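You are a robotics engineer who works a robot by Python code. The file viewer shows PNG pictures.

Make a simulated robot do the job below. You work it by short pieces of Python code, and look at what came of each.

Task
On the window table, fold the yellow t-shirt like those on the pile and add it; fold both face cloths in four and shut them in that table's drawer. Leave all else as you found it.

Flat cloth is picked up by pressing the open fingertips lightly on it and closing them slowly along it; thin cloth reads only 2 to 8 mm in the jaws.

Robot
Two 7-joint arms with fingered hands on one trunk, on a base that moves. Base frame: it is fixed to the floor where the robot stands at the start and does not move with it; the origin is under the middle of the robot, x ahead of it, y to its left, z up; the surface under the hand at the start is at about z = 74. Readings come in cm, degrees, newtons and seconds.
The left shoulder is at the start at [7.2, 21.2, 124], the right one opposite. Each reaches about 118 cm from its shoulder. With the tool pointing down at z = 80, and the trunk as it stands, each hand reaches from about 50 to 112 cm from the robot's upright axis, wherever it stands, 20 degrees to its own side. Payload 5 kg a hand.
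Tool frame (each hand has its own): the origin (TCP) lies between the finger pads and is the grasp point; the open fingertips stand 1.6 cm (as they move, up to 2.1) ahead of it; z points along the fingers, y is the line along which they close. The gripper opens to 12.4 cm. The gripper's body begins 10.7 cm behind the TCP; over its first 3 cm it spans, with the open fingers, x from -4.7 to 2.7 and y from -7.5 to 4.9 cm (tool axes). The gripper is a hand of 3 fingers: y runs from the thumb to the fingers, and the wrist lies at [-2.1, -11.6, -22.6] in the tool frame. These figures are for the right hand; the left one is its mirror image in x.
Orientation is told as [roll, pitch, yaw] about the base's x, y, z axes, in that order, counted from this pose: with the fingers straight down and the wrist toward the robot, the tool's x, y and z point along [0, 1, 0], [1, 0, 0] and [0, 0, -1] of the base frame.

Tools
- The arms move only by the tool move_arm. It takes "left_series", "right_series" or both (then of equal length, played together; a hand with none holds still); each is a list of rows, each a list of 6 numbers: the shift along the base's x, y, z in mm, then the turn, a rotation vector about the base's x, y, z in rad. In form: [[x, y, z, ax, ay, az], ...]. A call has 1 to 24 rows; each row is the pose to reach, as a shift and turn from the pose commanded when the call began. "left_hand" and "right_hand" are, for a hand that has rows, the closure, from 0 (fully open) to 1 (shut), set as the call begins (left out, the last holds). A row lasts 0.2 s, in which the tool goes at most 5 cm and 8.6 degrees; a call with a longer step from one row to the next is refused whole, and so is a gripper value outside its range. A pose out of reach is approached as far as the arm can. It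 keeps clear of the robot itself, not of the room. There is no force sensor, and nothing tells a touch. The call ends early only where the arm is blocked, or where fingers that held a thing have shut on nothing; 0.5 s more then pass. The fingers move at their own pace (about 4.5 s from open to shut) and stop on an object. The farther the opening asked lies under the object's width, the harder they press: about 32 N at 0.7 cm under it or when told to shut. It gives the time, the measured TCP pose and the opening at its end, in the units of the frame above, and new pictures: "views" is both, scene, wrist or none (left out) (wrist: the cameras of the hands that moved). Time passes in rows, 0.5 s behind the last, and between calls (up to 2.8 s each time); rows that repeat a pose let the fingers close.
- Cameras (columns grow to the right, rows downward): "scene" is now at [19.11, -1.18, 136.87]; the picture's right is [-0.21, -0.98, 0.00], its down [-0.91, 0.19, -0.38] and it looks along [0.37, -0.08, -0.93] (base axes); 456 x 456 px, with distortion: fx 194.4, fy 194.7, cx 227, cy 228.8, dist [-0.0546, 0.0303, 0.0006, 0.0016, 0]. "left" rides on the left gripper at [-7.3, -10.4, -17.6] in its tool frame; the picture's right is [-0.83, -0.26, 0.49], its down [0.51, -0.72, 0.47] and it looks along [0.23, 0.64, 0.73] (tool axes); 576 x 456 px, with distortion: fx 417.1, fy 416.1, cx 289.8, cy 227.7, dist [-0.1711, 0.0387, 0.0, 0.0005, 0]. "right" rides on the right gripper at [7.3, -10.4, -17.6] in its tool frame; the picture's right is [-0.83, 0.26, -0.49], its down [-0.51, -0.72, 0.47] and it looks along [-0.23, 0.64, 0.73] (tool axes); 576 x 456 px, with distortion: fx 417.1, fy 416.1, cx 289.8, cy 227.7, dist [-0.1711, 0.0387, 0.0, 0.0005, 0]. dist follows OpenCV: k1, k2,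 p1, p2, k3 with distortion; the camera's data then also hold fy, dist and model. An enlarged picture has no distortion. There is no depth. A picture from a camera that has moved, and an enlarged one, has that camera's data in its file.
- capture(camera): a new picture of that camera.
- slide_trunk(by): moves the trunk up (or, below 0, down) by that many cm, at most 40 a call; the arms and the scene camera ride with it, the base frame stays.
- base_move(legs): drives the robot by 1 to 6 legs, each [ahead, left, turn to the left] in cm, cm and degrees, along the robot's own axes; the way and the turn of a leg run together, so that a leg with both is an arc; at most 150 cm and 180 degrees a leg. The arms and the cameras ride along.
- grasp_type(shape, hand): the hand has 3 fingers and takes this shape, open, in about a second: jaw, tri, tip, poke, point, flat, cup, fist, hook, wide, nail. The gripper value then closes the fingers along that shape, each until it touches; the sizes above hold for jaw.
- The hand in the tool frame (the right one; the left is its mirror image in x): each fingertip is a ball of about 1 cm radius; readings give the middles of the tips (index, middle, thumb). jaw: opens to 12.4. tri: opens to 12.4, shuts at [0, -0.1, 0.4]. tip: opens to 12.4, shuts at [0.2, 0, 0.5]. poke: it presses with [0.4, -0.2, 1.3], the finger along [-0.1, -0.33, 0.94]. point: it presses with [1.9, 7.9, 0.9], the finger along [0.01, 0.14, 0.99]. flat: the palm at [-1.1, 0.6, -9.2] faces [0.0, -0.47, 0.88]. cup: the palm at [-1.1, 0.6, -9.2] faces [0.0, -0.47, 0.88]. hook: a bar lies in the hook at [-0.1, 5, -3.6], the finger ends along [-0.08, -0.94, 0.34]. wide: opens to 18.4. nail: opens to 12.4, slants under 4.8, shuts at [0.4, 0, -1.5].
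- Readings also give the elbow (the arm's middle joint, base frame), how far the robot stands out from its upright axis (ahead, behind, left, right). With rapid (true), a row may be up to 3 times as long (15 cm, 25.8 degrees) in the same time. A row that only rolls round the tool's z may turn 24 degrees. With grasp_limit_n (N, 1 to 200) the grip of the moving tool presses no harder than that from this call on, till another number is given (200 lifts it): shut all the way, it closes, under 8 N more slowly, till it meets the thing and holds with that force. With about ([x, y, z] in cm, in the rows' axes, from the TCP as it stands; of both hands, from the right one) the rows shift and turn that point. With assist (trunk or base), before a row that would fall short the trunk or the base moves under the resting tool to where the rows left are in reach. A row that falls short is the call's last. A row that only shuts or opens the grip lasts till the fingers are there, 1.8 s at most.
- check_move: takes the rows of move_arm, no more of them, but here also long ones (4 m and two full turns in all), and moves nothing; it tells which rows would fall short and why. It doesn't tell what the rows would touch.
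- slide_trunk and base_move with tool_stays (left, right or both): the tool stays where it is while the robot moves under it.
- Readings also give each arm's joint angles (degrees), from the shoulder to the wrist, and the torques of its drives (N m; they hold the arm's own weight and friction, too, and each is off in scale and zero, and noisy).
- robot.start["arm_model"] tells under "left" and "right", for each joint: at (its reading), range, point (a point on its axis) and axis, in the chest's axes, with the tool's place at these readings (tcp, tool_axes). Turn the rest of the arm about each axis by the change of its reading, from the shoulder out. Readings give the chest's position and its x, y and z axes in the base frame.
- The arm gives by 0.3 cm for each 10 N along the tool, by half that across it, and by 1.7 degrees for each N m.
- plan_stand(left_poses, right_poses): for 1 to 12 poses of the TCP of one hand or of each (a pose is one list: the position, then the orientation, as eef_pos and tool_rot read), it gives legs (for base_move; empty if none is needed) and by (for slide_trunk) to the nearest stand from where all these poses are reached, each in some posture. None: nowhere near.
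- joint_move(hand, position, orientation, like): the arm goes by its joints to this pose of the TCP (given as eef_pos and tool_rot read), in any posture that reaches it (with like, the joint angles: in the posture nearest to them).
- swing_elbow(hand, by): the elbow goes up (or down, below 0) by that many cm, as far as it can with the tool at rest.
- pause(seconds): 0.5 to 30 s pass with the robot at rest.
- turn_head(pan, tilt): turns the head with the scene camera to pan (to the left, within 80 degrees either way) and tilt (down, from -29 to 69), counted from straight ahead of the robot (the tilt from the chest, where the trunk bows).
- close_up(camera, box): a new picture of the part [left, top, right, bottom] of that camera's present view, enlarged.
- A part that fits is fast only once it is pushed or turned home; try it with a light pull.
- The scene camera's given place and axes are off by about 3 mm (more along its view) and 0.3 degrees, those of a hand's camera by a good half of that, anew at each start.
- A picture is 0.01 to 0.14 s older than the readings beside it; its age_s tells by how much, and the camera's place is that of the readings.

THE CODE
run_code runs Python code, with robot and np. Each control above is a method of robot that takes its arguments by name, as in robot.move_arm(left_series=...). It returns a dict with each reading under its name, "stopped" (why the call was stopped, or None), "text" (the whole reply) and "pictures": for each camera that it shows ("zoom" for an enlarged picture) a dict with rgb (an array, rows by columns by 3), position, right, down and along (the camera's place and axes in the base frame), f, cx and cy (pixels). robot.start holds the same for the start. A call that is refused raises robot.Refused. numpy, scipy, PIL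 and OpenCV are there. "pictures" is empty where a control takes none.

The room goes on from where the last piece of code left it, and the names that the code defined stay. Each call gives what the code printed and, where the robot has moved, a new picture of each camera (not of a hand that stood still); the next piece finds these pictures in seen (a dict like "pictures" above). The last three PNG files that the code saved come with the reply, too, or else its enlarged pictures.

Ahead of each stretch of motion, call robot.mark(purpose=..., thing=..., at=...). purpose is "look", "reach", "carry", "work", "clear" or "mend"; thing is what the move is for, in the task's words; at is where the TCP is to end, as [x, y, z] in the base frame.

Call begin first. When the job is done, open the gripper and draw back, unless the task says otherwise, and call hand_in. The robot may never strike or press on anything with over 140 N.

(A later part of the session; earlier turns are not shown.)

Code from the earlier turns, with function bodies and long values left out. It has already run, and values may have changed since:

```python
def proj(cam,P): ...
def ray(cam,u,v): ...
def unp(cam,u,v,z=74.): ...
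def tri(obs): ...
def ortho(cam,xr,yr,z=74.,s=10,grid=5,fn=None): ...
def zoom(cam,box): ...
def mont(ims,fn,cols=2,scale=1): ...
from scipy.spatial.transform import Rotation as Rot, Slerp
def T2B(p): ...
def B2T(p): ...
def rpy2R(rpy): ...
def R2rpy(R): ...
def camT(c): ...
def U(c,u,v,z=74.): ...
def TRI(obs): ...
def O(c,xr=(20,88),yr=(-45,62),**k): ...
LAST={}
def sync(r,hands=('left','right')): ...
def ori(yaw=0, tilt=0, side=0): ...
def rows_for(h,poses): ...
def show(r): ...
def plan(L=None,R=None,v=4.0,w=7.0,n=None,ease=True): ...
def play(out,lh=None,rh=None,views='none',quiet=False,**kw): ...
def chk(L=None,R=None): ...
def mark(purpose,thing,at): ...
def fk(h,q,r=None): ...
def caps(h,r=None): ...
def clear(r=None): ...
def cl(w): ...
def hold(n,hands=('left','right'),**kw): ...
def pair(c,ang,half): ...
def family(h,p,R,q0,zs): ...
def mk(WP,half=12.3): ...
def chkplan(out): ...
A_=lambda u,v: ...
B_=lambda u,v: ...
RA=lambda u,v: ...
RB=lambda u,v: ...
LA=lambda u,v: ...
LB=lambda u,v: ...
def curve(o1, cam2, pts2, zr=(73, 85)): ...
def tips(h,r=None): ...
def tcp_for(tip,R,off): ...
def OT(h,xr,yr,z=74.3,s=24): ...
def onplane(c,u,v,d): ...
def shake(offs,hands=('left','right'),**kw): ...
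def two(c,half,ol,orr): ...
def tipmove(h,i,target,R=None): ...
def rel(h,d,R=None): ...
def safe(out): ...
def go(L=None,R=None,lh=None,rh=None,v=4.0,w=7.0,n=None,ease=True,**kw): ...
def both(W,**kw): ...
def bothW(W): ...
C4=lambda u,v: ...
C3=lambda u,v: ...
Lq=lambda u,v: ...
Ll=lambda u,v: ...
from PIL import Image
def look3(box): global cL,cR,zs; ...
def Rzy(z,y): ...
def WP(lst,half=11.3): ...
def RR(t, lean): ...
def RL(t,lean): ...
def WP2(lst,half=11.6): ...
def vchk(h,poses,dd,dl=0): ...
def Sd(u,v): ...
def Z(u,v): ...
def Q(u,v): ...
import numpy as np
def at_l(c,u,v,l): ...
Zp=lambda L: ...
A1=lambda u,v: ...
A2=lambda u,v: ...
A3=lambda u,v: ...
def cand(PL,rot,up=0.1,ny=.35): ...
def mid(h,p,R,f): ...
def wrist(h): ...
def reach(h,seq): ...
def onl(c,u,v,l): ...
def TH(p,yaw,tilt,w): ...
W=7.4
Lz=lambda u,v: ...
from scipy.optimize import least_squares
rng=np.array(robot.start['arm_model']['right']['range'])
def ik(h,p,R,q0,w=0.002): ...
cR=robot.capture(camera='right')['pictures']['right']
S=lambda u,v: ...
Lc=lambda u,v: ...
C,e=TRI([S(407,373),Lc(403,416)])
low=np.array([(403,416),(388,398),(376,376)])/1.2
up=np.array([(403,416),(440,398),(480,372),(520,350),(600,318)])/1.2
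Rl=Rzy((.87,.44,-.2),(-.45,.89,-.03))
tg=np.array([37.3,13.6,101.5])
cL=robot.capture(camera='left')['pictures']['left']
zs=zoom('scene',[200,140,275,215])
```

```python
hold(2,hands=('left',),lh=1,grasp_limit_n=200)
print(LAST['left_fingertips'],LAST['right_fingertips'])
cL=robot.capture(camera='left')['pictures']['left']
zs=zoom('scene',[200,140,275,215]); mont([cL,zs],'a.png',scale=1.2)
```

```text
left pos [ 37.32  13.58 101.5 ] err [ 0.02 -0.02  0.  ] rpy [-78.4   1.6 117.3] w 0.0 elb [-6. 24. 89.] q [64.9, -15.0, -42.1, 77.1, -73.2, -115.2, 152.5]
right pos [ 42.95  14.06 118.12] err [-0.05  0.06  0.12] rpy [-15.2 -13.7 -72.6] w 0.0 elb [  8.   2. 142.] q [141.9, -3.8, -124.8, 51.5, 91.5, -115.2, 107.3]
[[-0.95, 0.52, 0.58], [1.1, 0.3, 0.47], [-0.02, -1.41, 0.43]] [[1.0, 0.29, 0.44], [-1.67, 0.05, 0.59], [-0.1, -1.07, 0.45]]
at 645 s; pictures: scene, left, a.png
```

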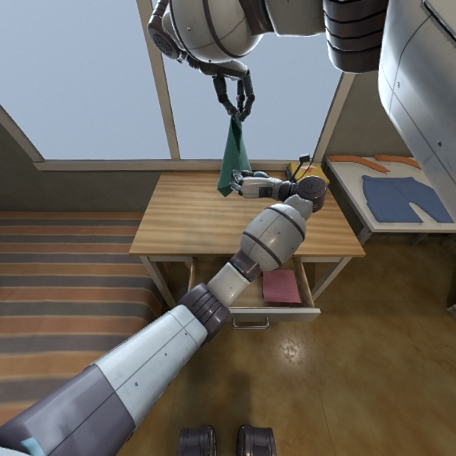

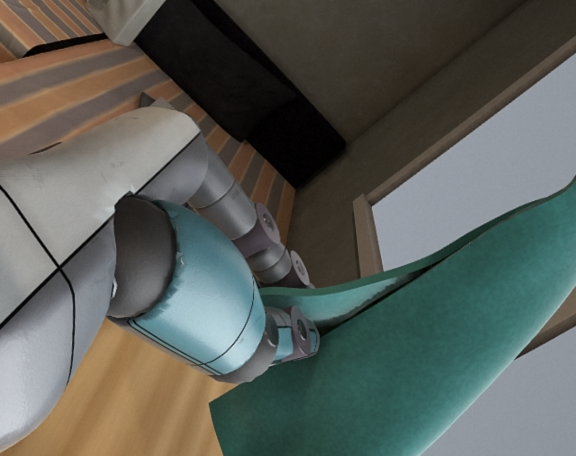

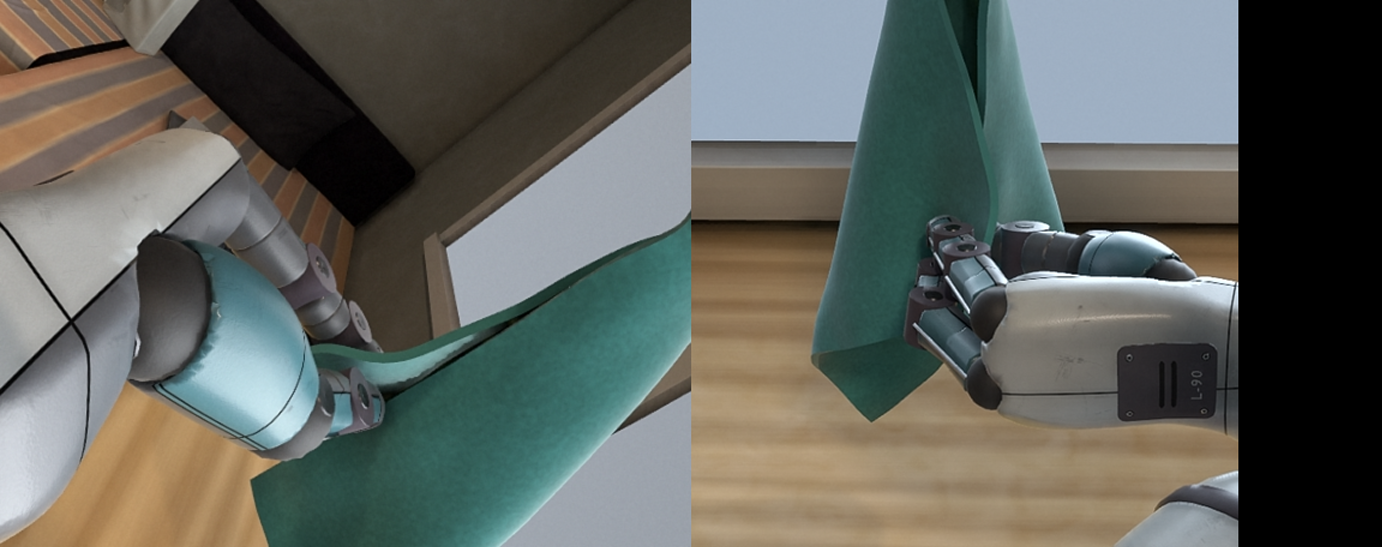

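```python
RL=ori(-10,32); RR=ori(10,25)
Lw=[mid('left',(38,21,102.5),RL,.4),mid('left',(38.5,33,104),RL,.8),((37,44,104),RL)]
Rw=[mid('right',(43,13.5,117),RR,.45),mid('right',(41,18,113),RR,.85),((37,24.5,104),RR)]
out=plan(L=Lw,R=Rw,v=3,w=6.5)
print(len(out['left']),[round(float(np.linalg.norm(a[0]-b[0])),1) for a,b in zip(out['left'],out['right'])])
ql=np.array(LAST['left_joint angles']);qr=np.array(LAST['right_joint angles'])
for i in range(0,len(out['left']),2):
    ql,e1=ik('left',*out['left'][i],ql); qr,e2=ik('right',*out['right'][i],qr)
    r=dict(LAST); r['left_joint angles']=ql; r['right_joint angles']=qr
    print(i,round(e1,1),round(e2,1),clear(r))
chkplan(out)
```

```text
22 [17.4, 17.3, 17.2, 17.0, 16.9, 16.9, 16.9, 16.9, 17.1, 17.2, 17.2, 17.2, 17.2, 17.1, 17.2, 17.4, 17.7, 18.0, 18.1, 18.5, 19.1, 19.5]
Traceback (most recent call last):
  File "code277", line 8, in <module>
    ql,e1=ik('left',*out['left'][i],ql); qr,e2=ik('right',*out['right'][i],qr)
          ~~^^^^^^^^^^^^^^^^^^^^^^^^^^^
  File "code265", line 4, in ik
    s=least_squares(f,q0,bounds=(rng[:,0]+3,rng[:,1]-3)); return s.x,np.abs(s.fun[:6]).max()
ValueError: Initial guess is outside of provided bounds
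at 645 s; pictures: none, as the robot has not moved
```

```python
def ik(h,p,R,q0,w=0.002):
    q0=np.clip(q0,rng[:,0]+.1,rng[:,1]-.1)
    def f(q):
        P,Rq=fk(h,q,LAST); return np.r_[(P[7]-p),Rot.from_matrix(Rq@R.T).as_rotvec()*30,w*(q-q0)]
    s=least_squares(f,q0,bounds=(rng[:,0],rng[:,1])); return s.x,np.abs(s.fun[:6]).max()
def simclear(out,step=2):
    ql=np.array(LAST['left_joint angles']);qr=np.array(LAST['right_joint angles'])
    for i in range(0,len(out['left']),step):
        ql,e1=ik('left',*out['left'][i],ql); qr,e2=ik('right',*out['right'][i],qr)
        r=dict(LAST); r['left_joint angles']=ql; r['right_joint angles']=qr
        print(i,round(e1,1),round(e2,1),clear(r))
simclear(out); chkplan(out)
```

```text
0 0.0 0.0 [(10.4, 'fing', 'fing'), (13.7, 'hand', 'fing')]
2 0.0 0.0 [(10.2, 'fing', 'fing'), (13.2, 'hand', 'fing')]
4 0.0 0.0 [(9.9, 'fing', 'fing'), (12.6, 'hand', 'fing')]
6 0.0 0.0 [(9.9, 'fing', 'fing'), (12.1, 'hand', 'fing')]
8 0.0 0.0 [(10.1, 'fing', 'fing'), (12.0, 'hand', 'fing')]
10 0.0 0.0 [(10.2, 'fing', 'fing'), (11.9, 'hand', 'fing')]
12 0.0 0.0 [(10.2, 'fing', 'fing'), (11.6, 'hand', 'fing')]
14 0.0 0.0 [(9.5, 'hand', 'cam'), (10.2, 'fing', 'fing')]
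16 0.0 0.0 [(7.7, 'cam', 'cam'), (8.1, 'hand', 'cam')]
18 0.0 0.0 [(4.1, 'cam', 'cam'), (7.9, 'hand', 'cam')]
20 0.0 0.0 [(3.9, 'cam', 'cam'), (10.3, 'hand', 'cam')]
22 every row is in reach
at 646 s; pictures: scene
```

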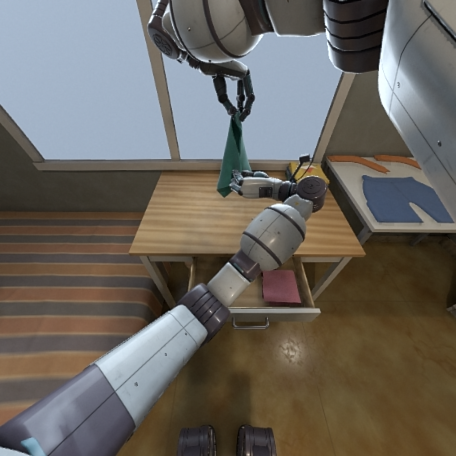

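```python
RL=ori(-16,30); RR=ori(14,26)
Lw=[mid('left',(38,21,102.5),RL,.4),mid('left',(38.5,33,104),RL,.8),((37,44,104),RL)]
Rw=[mid('right',(43,13.5,117),RR,.45),mid('right',(41,18,113),RR,.85),((37,24.5,104),RR)]
mark('work','green face cloth',(37,44,104))
go(L=Lw,R=Rw,v=3,w=6.8)
print(LAST['left_fingertips'],LAST['right_fingertips'],clear())
```

```text
left pos [ 37.03  44.   104.02] err [ 0.03 -0.    0.02] rpy [ -0.1 -29.9 -16. ] w 0.0 elb [-16.  81. 114.] q [85.7, 66.0, -60.1, 115.5, 35.7, -40.6, 48.2]
right pos [ 36.95  24.56 104.1 ] err [-0.05  0.06  0.1 ] rpy [  0.1 -25.9  14.1] w 0.0 elb [  7. -22. 137.] q [136.3, 25.5, -118.7, 111.3, 27.9, -58.3, 103.5]
[[-0.75, 0.54, 0.51], [1.81, 0.01, 0.44], [-0.2, -1.35, 0.37]] [[0.98, 0.17, 0.58], [-1.57, 0.23, 0.55], [-0.18, -1.03, 0.37]] [(7.5, 'cam', 'cam'), (12.4, 'fing', 'fing')]
at 651 s; pictures: scene, right, left
```

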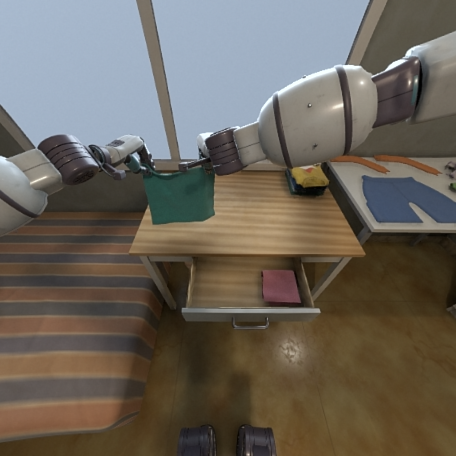

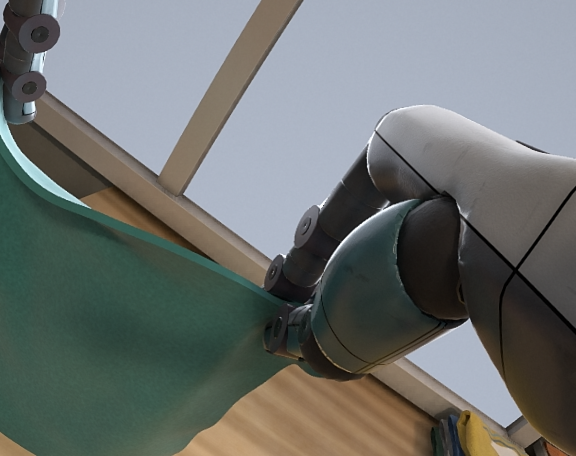

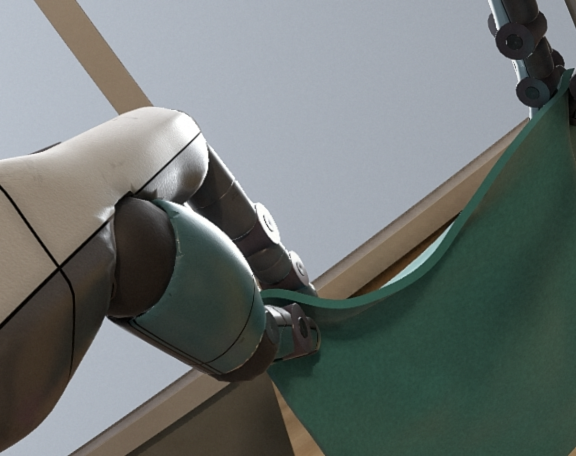

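```python
cL=robot.capture(camera='left')['pictures']['left']; cR=robot.capture(camera='right')['pictures']['right']
zs=zoom('scene',[125,140,235,250])
mont([cL,cR],'a.png',scale=1.2); mont([zs],'b.png',cols=1,scale=1.5)
```

```text
at 652 s; pictures: a.png, b.png
```

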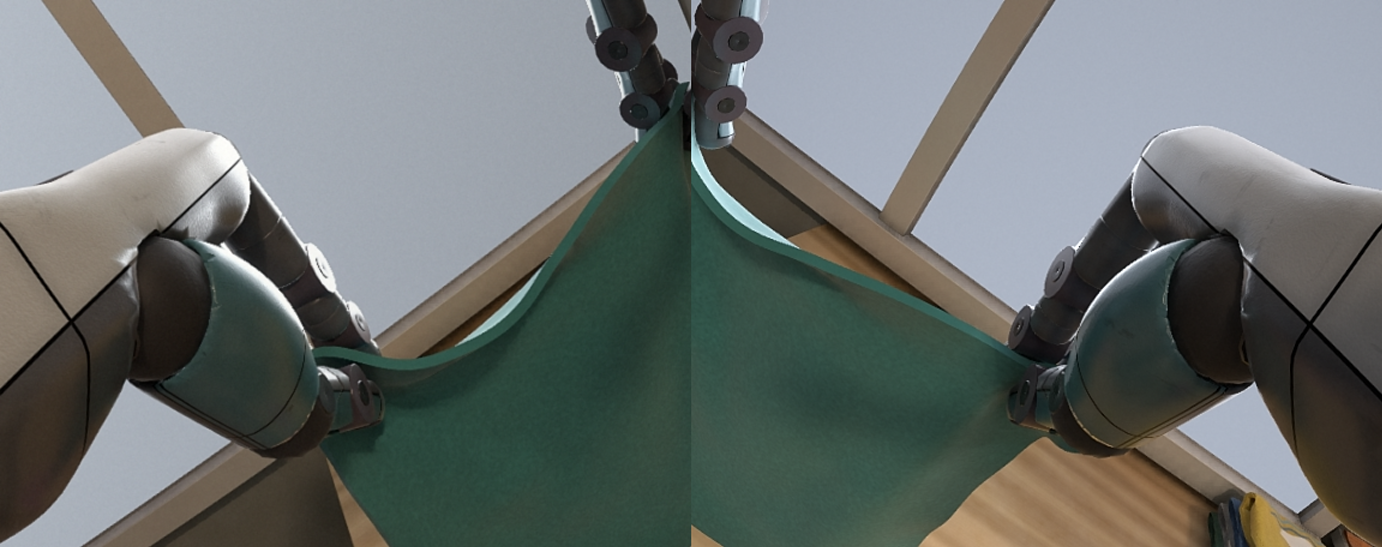

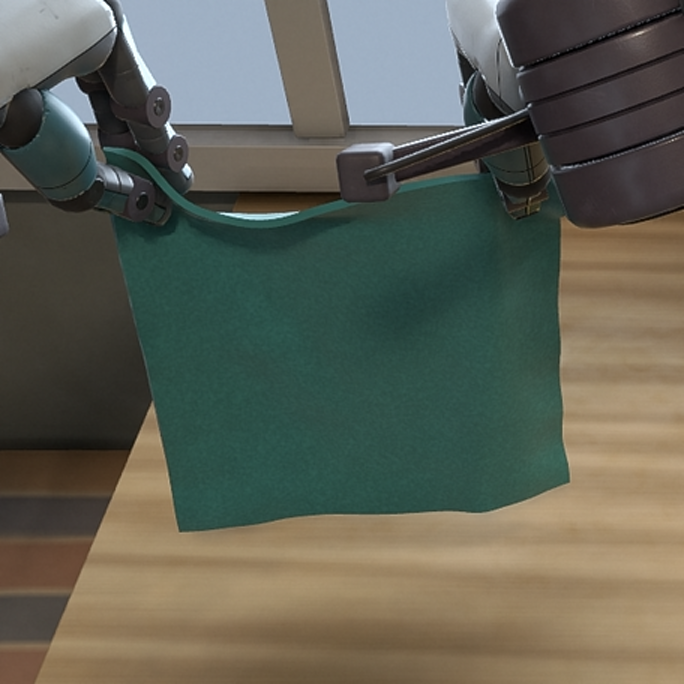

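```python
S=lambda u,v:(zs,u/1.5,v/1.5)
for d in (35,37,39,41): print(d,[onplane(*S(u,v),d).round(1) for u,v in [(180,531),(320,516),(480,512),(569,483),(115,232),(560,215),(104,150)]])
top=np.array([(315,355),(350,355),(400,367),(440,362),(490,340),(530,295),(565,240),(610,175),(650,125),(682,88)])/1.2
Pt=[curve(S(*uv),cL,top,zr=(98,110)) for uv in [(135,160),(170,192),(210,215),(260,222),(310,212),(340,205),(420,185),(470,178)]]
for p in Pt: print(p)
P_=np.array([p[0] for p in Pt]); print(np.linalg.norm(np.diff(P_,axis=0),axis=1).sum(),np.linalg.norm(P_[0]-P_[-1]))
print(tips('left'),tips('right'))
zr=zoom('right',[230,250,400,390]); zl=zoom('left',[230,260,370,400]); z2=zoom('scene',[200,150,235,185]); mont([zl,zr,z2],'a.png',cols=3,scale=.8)
```

```text
35 [array([35. , 49.4, 78.5]), array([35. , 39.3, 80.1]), array([35. , 28.1, 80.5]), array([35. , 21.9, 83.4]), array([ 35. ,  46.1, 102.6]), array([ 35. ,  21.5, 103.8]), array([ 35. ,  45.1, 107.6])]
37 [array([37. , 50.6, 76.3]), array([37. , 40.1, 78. ]), array([37. , 28.5, 78.5]), array([37. , 22. , 81.4]), array([ 37. ,  47.1, 101.4]), array([ 37. ,  21.7, 102.6]), array([ 37. ,  46.1, 106.4])]
39 [array([39. , 51.7, 74.2]), array([39. , 40.8, 75.9]), array([39. , 28.9, 76.4]), array([39. , 22.2, 79.4]), array([ 39. ,  48.2, 100.1]), array([ 39. ,  21.8, 101.3]), array([ 39. ,  47.1, 105.3])]
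41 [array([41. , 52.9, 72. ]), array([41. , 41.6, 73.8]), array([41. , 29.3, 74.3]), array([41. , 22.4, 77.5]), array([41. , 49.2, 98.8]), array([ 41.,  22., 100.]), array([ 41. ,  48.1, 104.2])]
(array([ 36.73,  44.46, 106.  ]), np.float64(2.8))
(array([ 35.78,  42.7 , 104.65]), np.float64(0.2))
(array([ 36.8 ,  41.32, 102.6 ]), np.float64(0.1))
(array([41.31, 40.28, 99.3 ]), np.float64(0.2))
(array([ 33.21,  34.51, 105.05]), np.float64(0.6))
(array([ 33.82,  33.03, 105.1 ]), np.float64(0.2))
(array([ 33.97,  28.66, 106.2 ]), np.float64(0.4))
(array([ 35.19,  26.2 , 105.9 ]), np.float64(0.1))
31.119857447647057 18.321267620879276
[[ 37.51  43.08 103.85]
 [ 37.74  45.68 103.64]
 [ 36.02  44.08 103.03]] [[ 37.11  25.61 103.65]
 [ 37.77  23.15 103.7 ]
 [ 36.25  24.2  103.32]]
at 653 s; pictures: a.png
```

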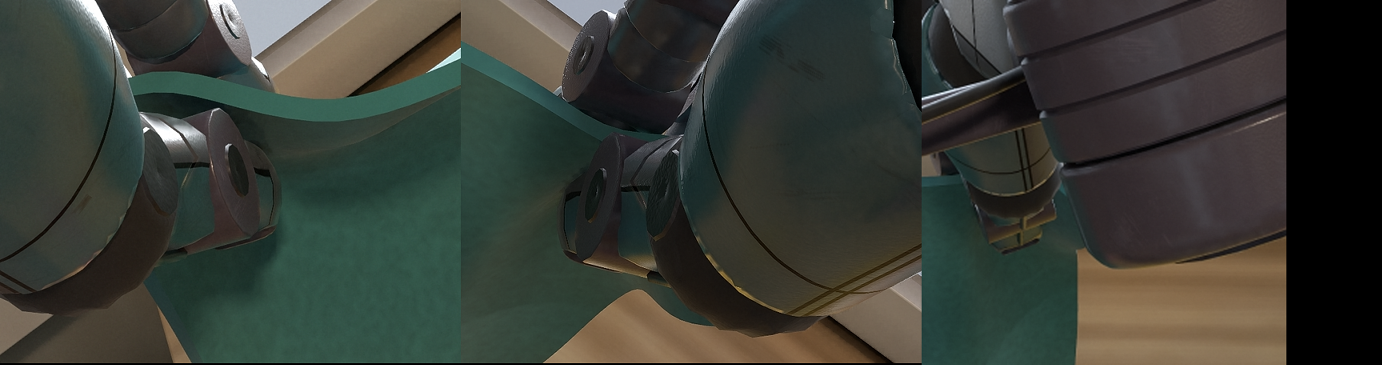

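```python
ang=8; e_d=np.array([np.cos(np.radians(ang)),np.sin(np.radians(ang)),0]); e_l=np.array([-e_d[1],e_d[0],0])
C0=np.array([27.5,38.5,0]); HW=10.5
def pair(s,z,tilt,toe=15,hw=None):
    hw=hw or HW; c=C0+s*e_d+[0,0,z]
    return (c+hw*e_l,ori(ang-toe,tilt)),(c-hw*e_l,ori(ang+toe,tilt))
def two(ws,**k):
    ps=[pair(*w) for w in ws]; return go(L=[p[0] for p in ps],R=[p[1] for p in ps],**k)
ws=[(0,101.5,26),(6.5,97,24),(12.5,91.5,24),(16,88,26),(13.5,86,34),(7,82,44,22),(3.5,76.6,48,25)]
ps=[pair(*w) for w in ws]; print(reach('left',[p[0] for p in ps]),reach('right',[p[1] for p in ps]))
mark('work','green face cloth',pair(16,88,26)[0][0])
two([(0,101.5,26)],v=2,quiet=True)
hold(3,quiet=True)
two([(6.5,97,24),(12.5,91.5,24),(16,88,26)],v=1.8)
print(LAST['left_fingertips'],LAST['right_fingertips'])
zs=zoom('scene',[120,170,230,280]); mont([zs],'b.png',cols=1,scale=1.3)
Image.fromarray(O(zs,xr=(20,55),yr=(18,62),z=74.3,s=16)).save('a.png')
```

```text
ok ok
left pos [41.91 51.01 88.01] err [ 0.02 -0.11  0.01] rpy [ -0.2 -25.7  -7.3] w 0.0 elb [-16.  79. 108.] q [76.0, 60.9, -61.4, 101.0, 23.1, -35.1, 55.1]
right pos [44.71 30.44 88.09] err [-0.1   0.11  0.09] rpy [ -0.1 -25.7  23.1] w 0.0 elb [ 11. -15. 125.] q [120.6, 16.9, -120.5, 89.5, 13.3, -42.1, 104.6]
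[[-0.75, 0.54, 0.51], [1.81, 0.01, 0.44], [-0.2, -1.35, 0.37]] [[0.98, 0.17, 0.58], [-1.57, 0.23, 0.55], [-0.18, -1.03, 0.37]]
at 660 s; pictures: scene, right, left, b.png, a.png
```

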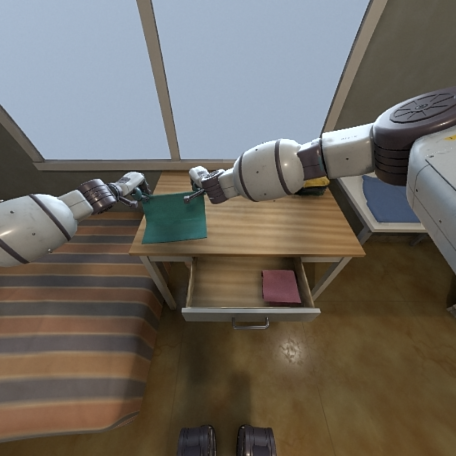

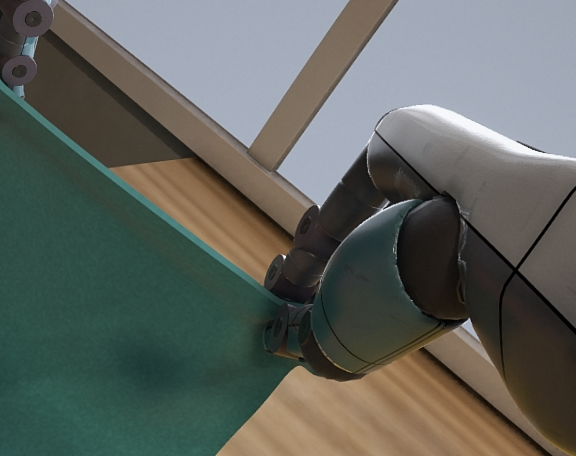

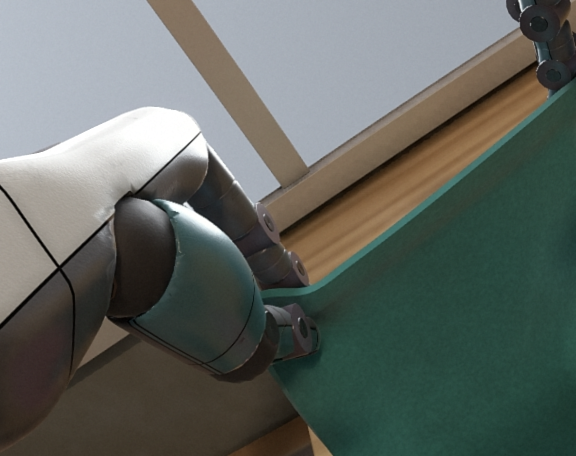

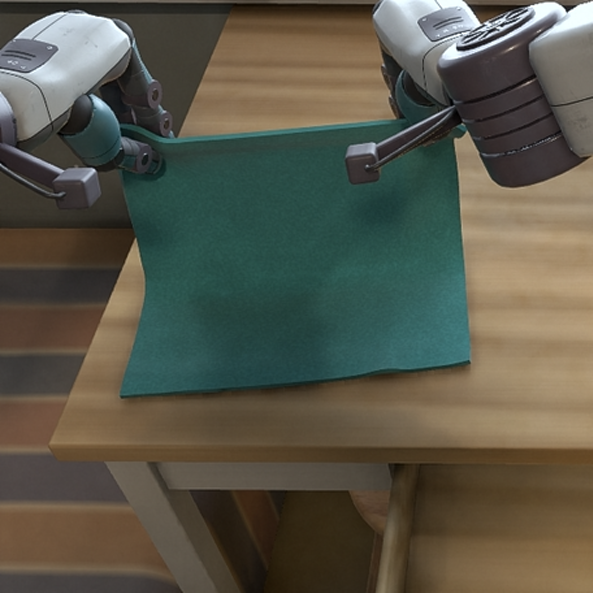

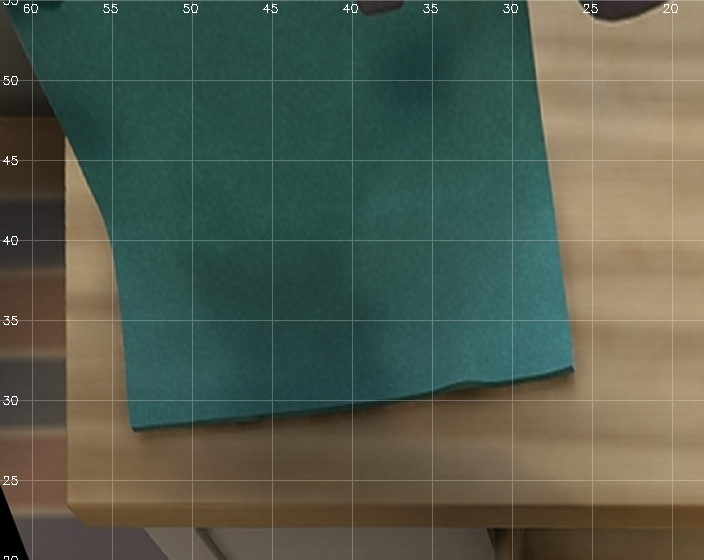

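```python
S=lambda u,v:(zs,u/1.3,v/1.3)
def loc(p): q=np.array(p)-C0; return np.array([q@e_d,q@e_l,p[2]]).round(1)
def onS(c,u,v,s):
    o,D=ray(camT(c),u,v); return o+D*((s-(o-C0)@e_d)/(D@e_d))
for s in (14,15,16): print(s,[loc(onS(*S(u,v),s)) for u,v in [(122,170),(122,125),(135,228),(455,145),(463,132),(458,200),(280,133)]])
print('lying',[loc(U(*S(u,v),74.3)) for u,v in [(121,397),(145,300),(470,363),(466,290)]])
print([loc(t) for t in tips('left')],[loc(t) for t in tips('right')])
cL=robot.capture(camera='left')['pictures']['left']; cR=robot.capture(camera='right')['pictures']['right']
print('L edge',[loc(onS(cL,u,v,s)) for s in (15,16) for u,v in [(272,372),(305,425)]])
print('R edge',[loc(onS(cR,u,v,s)) for s in (15,16) for u,v in [(297,367),(255,415),(218,453)]])
print('top',[loc(onS(cR,u,v,s)) for s in (15,16) for u,v in [(250,283),(150,205)]])
print(TRI([(cL,430,205),(cR,150,205)]))
print(proj(camT(zs),np.r_[tips('left'),tips('right')])[0]*1.3)
```

```text
14 [array([14. , 12.2, 87.9]), array([14. , 10.9, 92.1]), array([14. , 13.1, 82. ]), array([ 14. , -13.4,  87.7]), array([ 14. , -14.2,  88.9]), array([ 14. , -13.2,  81.9]), array([14. , -0.3, 90.2])]
15 [array([15. , 12.6, 87.2]), array([15. , 11.3, 91.4]), array([15. , 13.5, 81.1]), array([ 15. , -13.4,  86.9]), array([ 15. , -14.1,  88.1]), array([ 15. , -13.1,  81. ]), array([15. , -0. , 89.5])]
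16 [array([16. , 13. , 86.4]), array([16. , 11.7, 90.7]), array([16. , 13.9, 80.2]), array([ 16. , -13.4,  86.1]), array([ 16. , -14.1,  87.3]), array([ 16. , -13.1,  80.2]), array([16. ,  0.2, 88.7])]
lying [array([ 2.7, 14.9, 74.3]), array([13.3, 14.5, 74.3]), array([  2.5, -12.8,  74.3]), array([ 10.8, -13. ,  74.3])]
[array([16.5,  9.5, 87.8]), array([16.7, 12.1, 87.6]), array([14.9, 10.5, 87.1])] [array([16.1, -9.3, 87.6]), array([ 16.8, -11.8,  87.7]), array([ 15.2, -10.7,  87.3])]
L edge [array([15. , 12.9, 86.5]), array([15. , 13.7, 82.1]), array([16. , 13.2, 85.7]), array([16. , 14. , 81.1])]
R edge [array([ 15. , -12.3,  86.4]), array([ 15. , -12.5,  81.8]), array([ 15. , -12.6,  77.2]), array([ 16. , -12.5,  85.6]), array([ 16. , -12.8,  80.8]), array([ 16. , -12.8,  75.9])]
top [array([15. , -7.7, 88.7]), array([15. , -1.4, 88.7]), array([16. , -7.7, 88.1]), array([16. , -1. , 88.1])]
(array([46.19, 41.16, 86.33]), array([0.02, 0.02]))
[[163.44 148.43]
 [130.66 151.44]
 [150.4  168.91]
 [402.85 133.64]
 [432.96 125.24]
 [421.41 141.84]]
at 660 s; pictures: none, as the robot has not moved
```

```python
def pr(sl,sr,z,tilt,toe,off=0.6,hw=10.35,dz=0.2):
    return (C0+sl*e_d+(off+hw)*e_l+[0,0,z],ori(ang-toe,tilt)),(C0+sr*e_d+(off-hw)*e_l+[0,0,z+dz],ori(ang+toe,tilt))
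ps=[pr(13.3,13.1,86.3,32,16,.3),pr(8,7.4,82.5,42,20,.5),pr(5.2,4.4,79,47,23),pr(4.4,3.6,76.8,48,24)]
mark('work','green face cloth',ps[-1][0][0])
go(L=[p[0] for p in ps],R=[p[1] for p in ps],v=1.8,w=5)
print(clear())
zs=zoom('scene',[120,190,220,280]); mont([zs],'b.png',cols=1,scale=1.3)
Image.fromarray(O(zs,xr=(20,55),yr=(18,62),z=74.5,s=16)).save('a.png')
```

```text
left pos [30.32 49.93 76.72] err [-0.02 -0.02 -0.08] rpy [  0.4 -47.5 -16.3] w 0.0 elb [-34.  72.  90.] q [24.5, 46.5, -17.1, 103.3, -44.8, -5.0, 88.0]
right pos [32.29 29.5  77.14] err [-0.13  0.16  0.14] rpy [ -0.5 -47.7  32.4] w 0.0 elb [  6. -22. 108.] q [99.0, 25.4, -118.8, 98.4, -41.9, -56.1, 124.8]
[(13.6, 'fing', 'fing'), (16.5, 'cam', 'cam')]
at 662 s; pictures: scene, right, left, b.png, a.png
```

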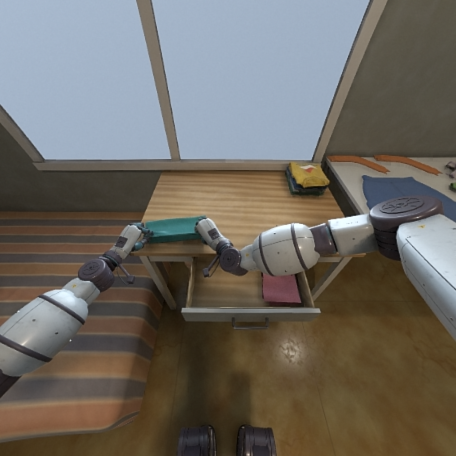

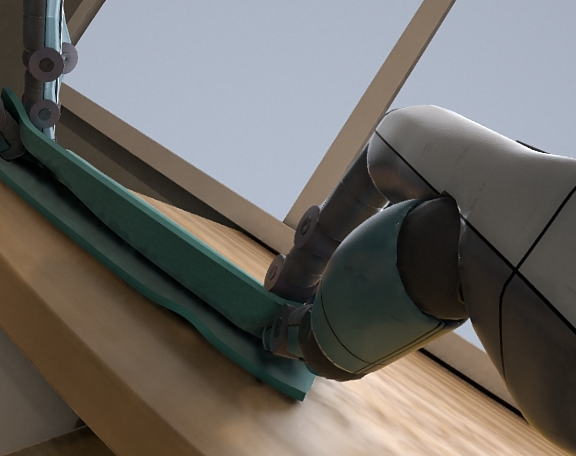

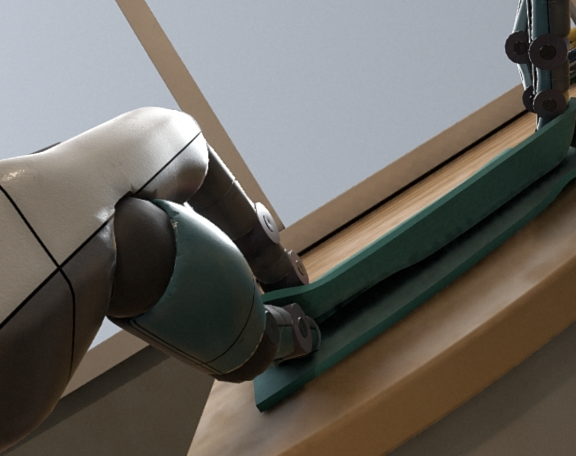

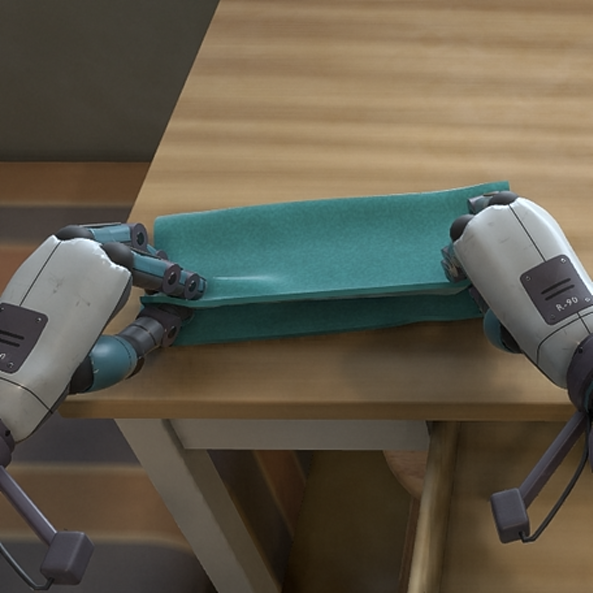

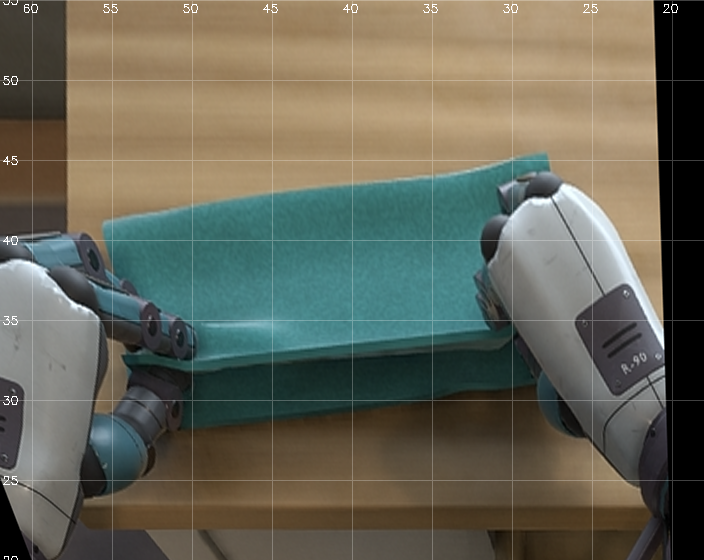

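```python
S=lambda u,v:(zs,u/1.3,v/1.3)
zl=zoom('left',[240,200,500,420]); zr=zoom('right',[80,190,340,410]); z2=zoom('scene',[135,210,185,260]); z3=zoom('scene',[170,205,220,255])
mont([zl,zr],'a.png'); mont([z2,z3],'b.png',scale=1.3); print(zl['rgb'].shape)
```

```text
(454, 576, 3)
at 662 s; pictures: a.png, b.png
```

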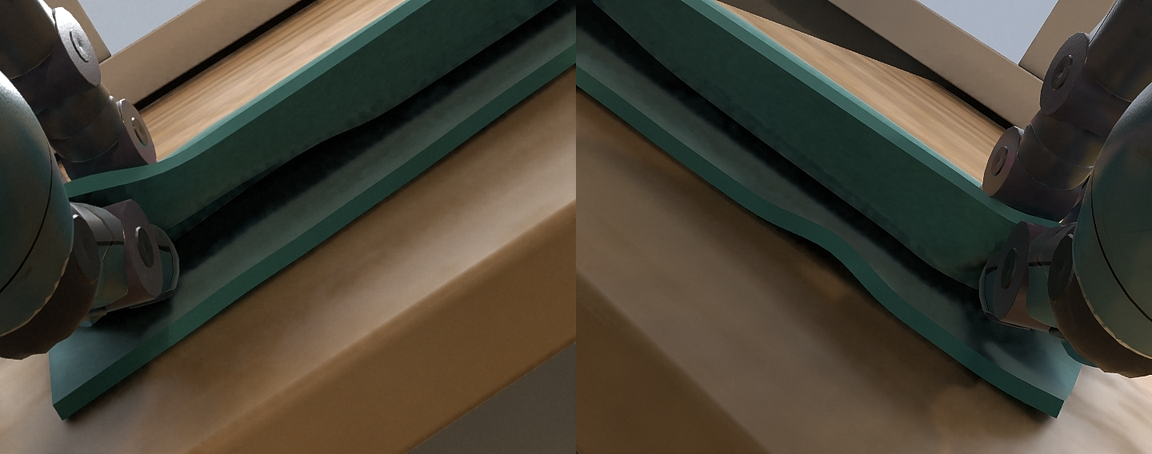

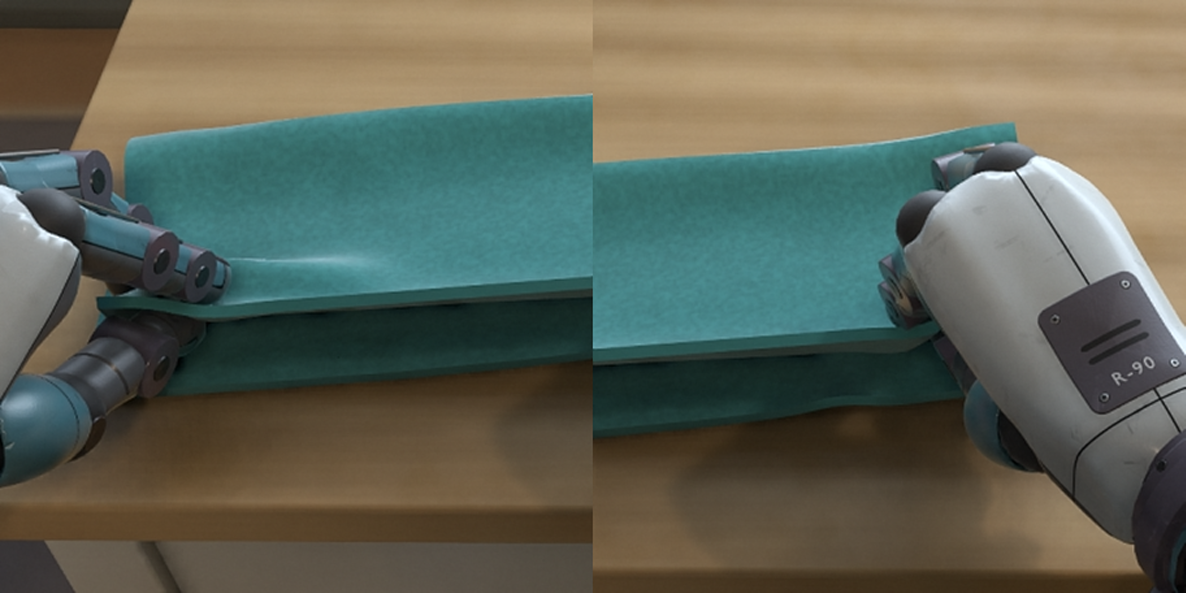

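```python
for u,v in [(220,311),(300,304),(400,297)]:
    p,e=curve((z2,u/1.3,v/1.3),zl,[(100,183),(165,168),(250,112),(400,10),(450,-22)],zr=(73,82)); print('top L',loc(p),e)
for u,v in [(220,388),(300,382),(400,374)]:
    p,e=curve((z2,u/1.3,v/1.3),zl,[(60,410),(170,332),(350,208),(570,60)],zr=(72,78)); print('bot L',loc(p),e)
for u,v in [(650,353),(750,345),(850,337)]:
    p,e=curve((z3,(u-593)/1.3,v/1.3),zr,[(60,-40),(120,5),(280,120),(410,205),(470,228)],zr=(73,82)); print('top R',loc(p),e)
for u,v in [(650,428),(750,420),(900,400)]:
    p,e=curve((z3,(u-593)/1.3,v/1.3),zr,[(0,75),(190,208),(260,245),(320,308),(480,408)],zr=(72,78)); print('bot R',loc(p),e)
print([loc(U(z2,u/1.3,v/1.3,75.2)) for u,v in [(128,140),(300,118),(560,97)]],[loc(U(z3,(u-593)/1.3,v/1.3,75.2)) for u,v in [(700,157),(880,146),(1013,124)]])
```

```text
top L [ 3.6  9.2 77.3] 1.1
top L [ 3.5  6.4 77.3] 0.4
top L [ 3.3  2.9 77.4] 1.4
bot L [ 2.8 10.1 73.9] 2.2
bot L [ 2.7  7.2 73.9] 1.5
bot L [ 2.7  3.6 73.8] 2.1
top R [ 3.2  0.3 77.4] 0.5
top R [ 3.2 -3.2 77.3] 0.4
top R [ 3.  -6.7 77.3] 0.6
bot R [ 2.6  1.  73.9] 1.5
bot R [ 2.4 -2.6 74.1] 2.2
bot R [ 2.8 -8.  73.8] 1.8
[array([15. , 14.7, 75.2]), array([15.3,  8.1, 75.2]), array([15.2, -2.2, 75.2])] [array([15.2, -0.6, 75.2]), array([14.9, -7.7, 75.2]), array([ 15.4, -13.1,  75.2])]
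at 662 s; pictures: none, as the robot has not moved
```

```python
p=pr(5.6,4.9,76.9,50,24,hw=10.25)
go(L=[p[0]],R=[p[1]],v=1,quiet=True)
mark('clear','green face cloth',pr(4.3,3.6,78,48,28,hw=16)[0][0])
p=pr(5.6,4.9,77.5,50,24,hw=10.25)
go(L=[p[0]],R=[p[1]],n=6,lh=cl(2.6),rh=cl(2.6),quiet=True)
ps=[pr(5.2,4.5,77.6,50,26,hw=13),pr(4.3,3.6,78.3,48,28,hw=16)]
go(L=[p[0] for p in ps],R=[p[1] for p in ps],v=1.5)
zs=zoom('scene',[120,190,220,280]); mont([zs],'b.png',cols=1,scale=1.3)
Image.fromarray(O(zs,xr=(20,55),yr=(18,62),z=74.5,s=16)).save('a.png')
```

```text
left pos [29.47 55.51 78.28] err [ 0.02 -0.03 -0.02] rpy [ -0.4 -48.2 -19.6] w 2.6 elb [-36.  73.  91.] q [21.1, 47.6, -8.3, 100.3, -43.1, 7.0, 88.3]
right pos [33.18 23.81 78.52] err [-0.03  0.06  0.02] rpy [ -0.5 -48.   36.3] w 2.69 elb [  5. -27. 111.] q [101.8, 32.2, -120.3, 100.2, -49.4, -49.6, 131.3]
at 668 s; pictures: scene, right, left, b.png, a.png
```

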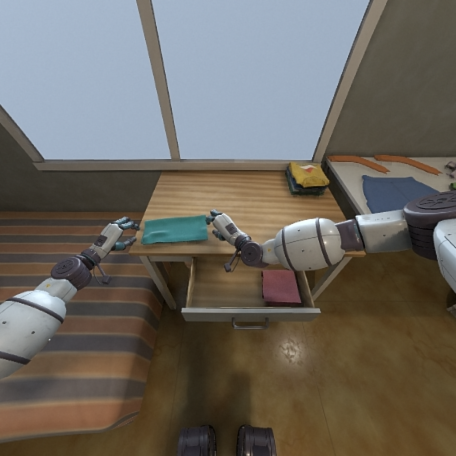

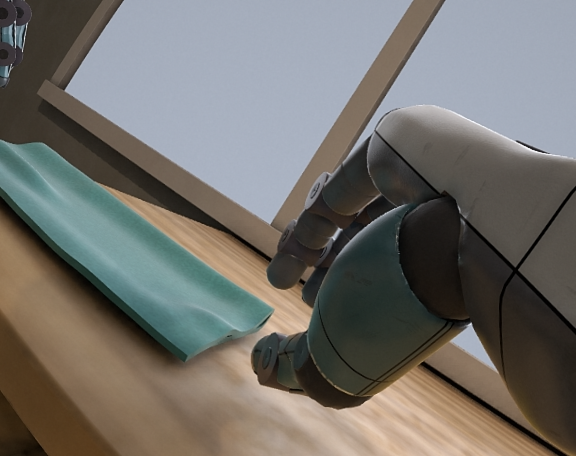

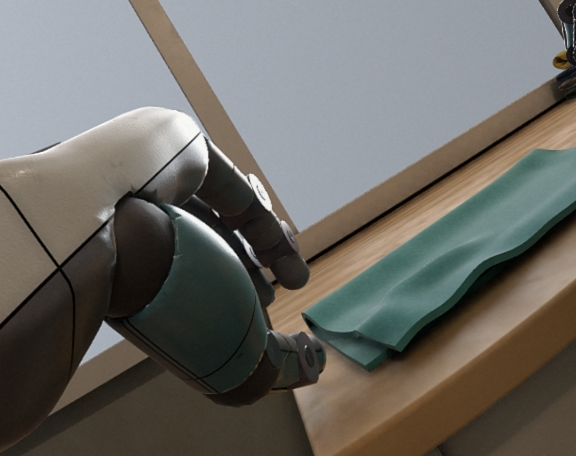

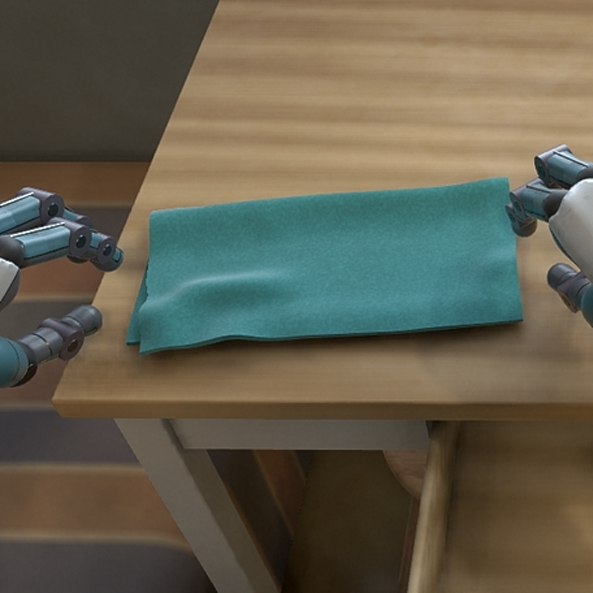

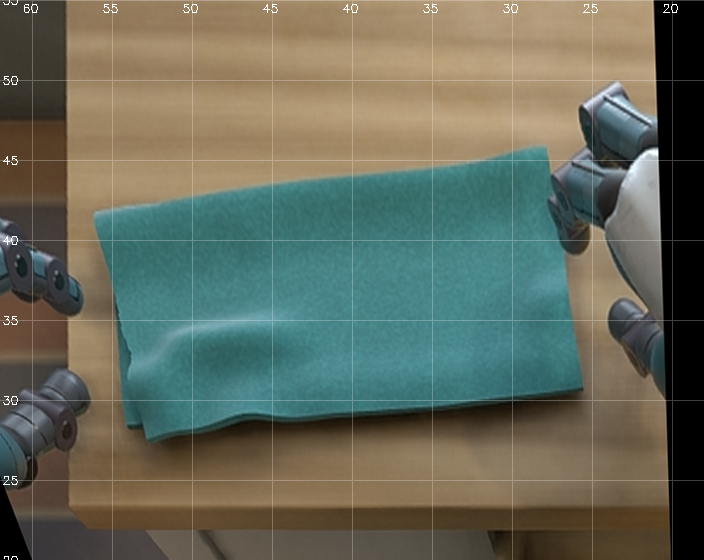

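```python
pp=np.array([36.6,45.0,75.62]); Rp=ori(-82.5,1.5)
Lw=[((31,54.5,81.5),ori(-30,38)),((35.3,47.5,81),ori(-68,10)),(pp+[0,0,2.2],Rp)]
Rw=[((30,17,84),ori(33,47)),((20,-3,90),ori(24,45)),((12,-20,92),ori(15,45))]
endp=np.array([35.4,53.0,75.62]); Re=ori(-75,1.5)
print(reach('left',Lw+[(pp,Rp),(endp,Re),TH((30.5,63,68.3),-55,64,W),TH((33,57.4,67.7),-52,70,W),((33.4,59.2,75.3),ori(-73,56)),((34,42,103),ori(-85,12)),((14.5,23,89.6),ori(-78,2)),((14,0,69),ori(-90,-8)),((14,18,67),ori(-90,35))]))
mark('reach','green face cloth',pp)
go(L=Lw,R=Rw,lh=cl(4),v=3.5,w=7)
im=OT('left',(24,48),(34,60),z=74.6,s=22); Image.fromarray(im).save('a.png')
```

```text
left hand would fall short: row 11, 12 (row 11: the arm would meet the other arm; short by 24.4 cm and 12.0 degrees; another posture of the arm reaches the last pose; with assist the robot looks for a place from which the rows are in reach) | left fingertips at 
left pos [36.65 44.97 77.79] err [ 0.05 -0.03 -0.03] rpy [  0.1  -1.5 -82.3] w 3.88 elb [ -5.  70. 107.] q [86.4, 45.7, -67.1, 70.8, -73.6, 66.4, 109.3]
right pos [ 11.95 -19.9   92.05] err [-0.05  0.1   0.05] rpy [ -0.4 -45.   15.5] w 2.69 elb [-40. -52. 123.] q [106.0, 99.3, -119.9, 134.8, -63.3, -34.1, 132.0]
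at 672 s; pictures: scene, right, left, a.png
```

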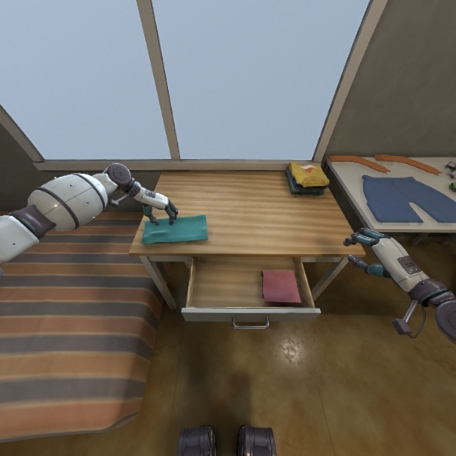

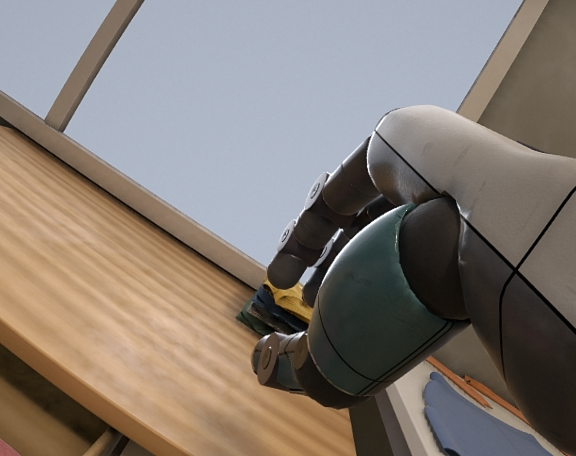

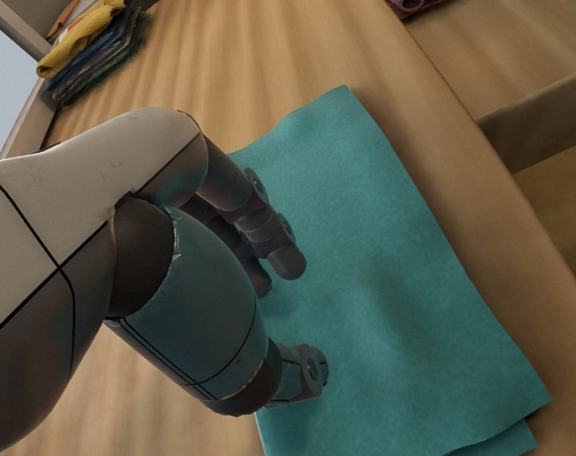

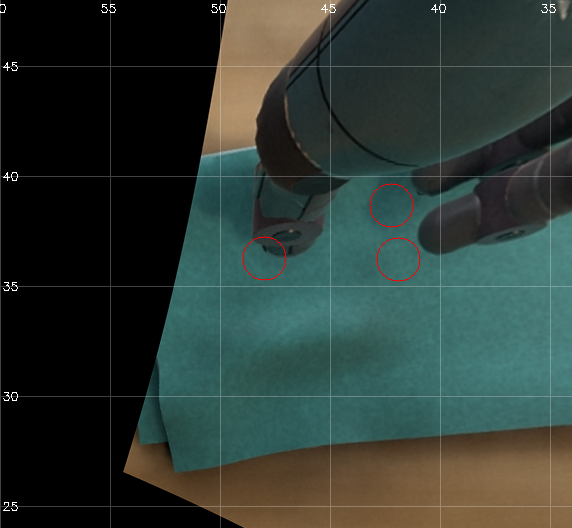

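```python
go(L=[((36.3,45.2,75.6),None)],v=1.5,quiet=True); print(B2T(LAST['left_eef_pos']))
mark('work','green face cloth',(36.2,54,75.6))
go(L=[((36.2,54.0,75.6),ori(-74.5,1.5))],v=1.8)
im=OT('left',(20,46),(42,66),z=74.6,s=20); zp=zoom('scene',[105,200,195,270])
Image.fromarray(im).save('a.png'); Image.fromarray(zp['rgb']).save('b.png')
```

```text
[36.35 45.13 75.85]
left pos [36.25 53.81 75.88] err [ 0.05 -0.19  0.28] rpy [ -0.1  -1.7 -74.5] w 3.89 elb [ -8.  73. 107.] q [83.4, 50.2, -64.9, 67.3, -71.3, 64.5, 107.3]
right pos [ 11.92 -20.    92.05] err [-0.08 -0.    0.05] rpy [ -0.4 -45.   15.5] w 2.69 elb [-40. -52. 123.] q [105.9, 99.4, -119.9, 134.8, -63.4, -33.9, 132.2]
at 675 s; pictures: scene, left, a.png, b.png
```

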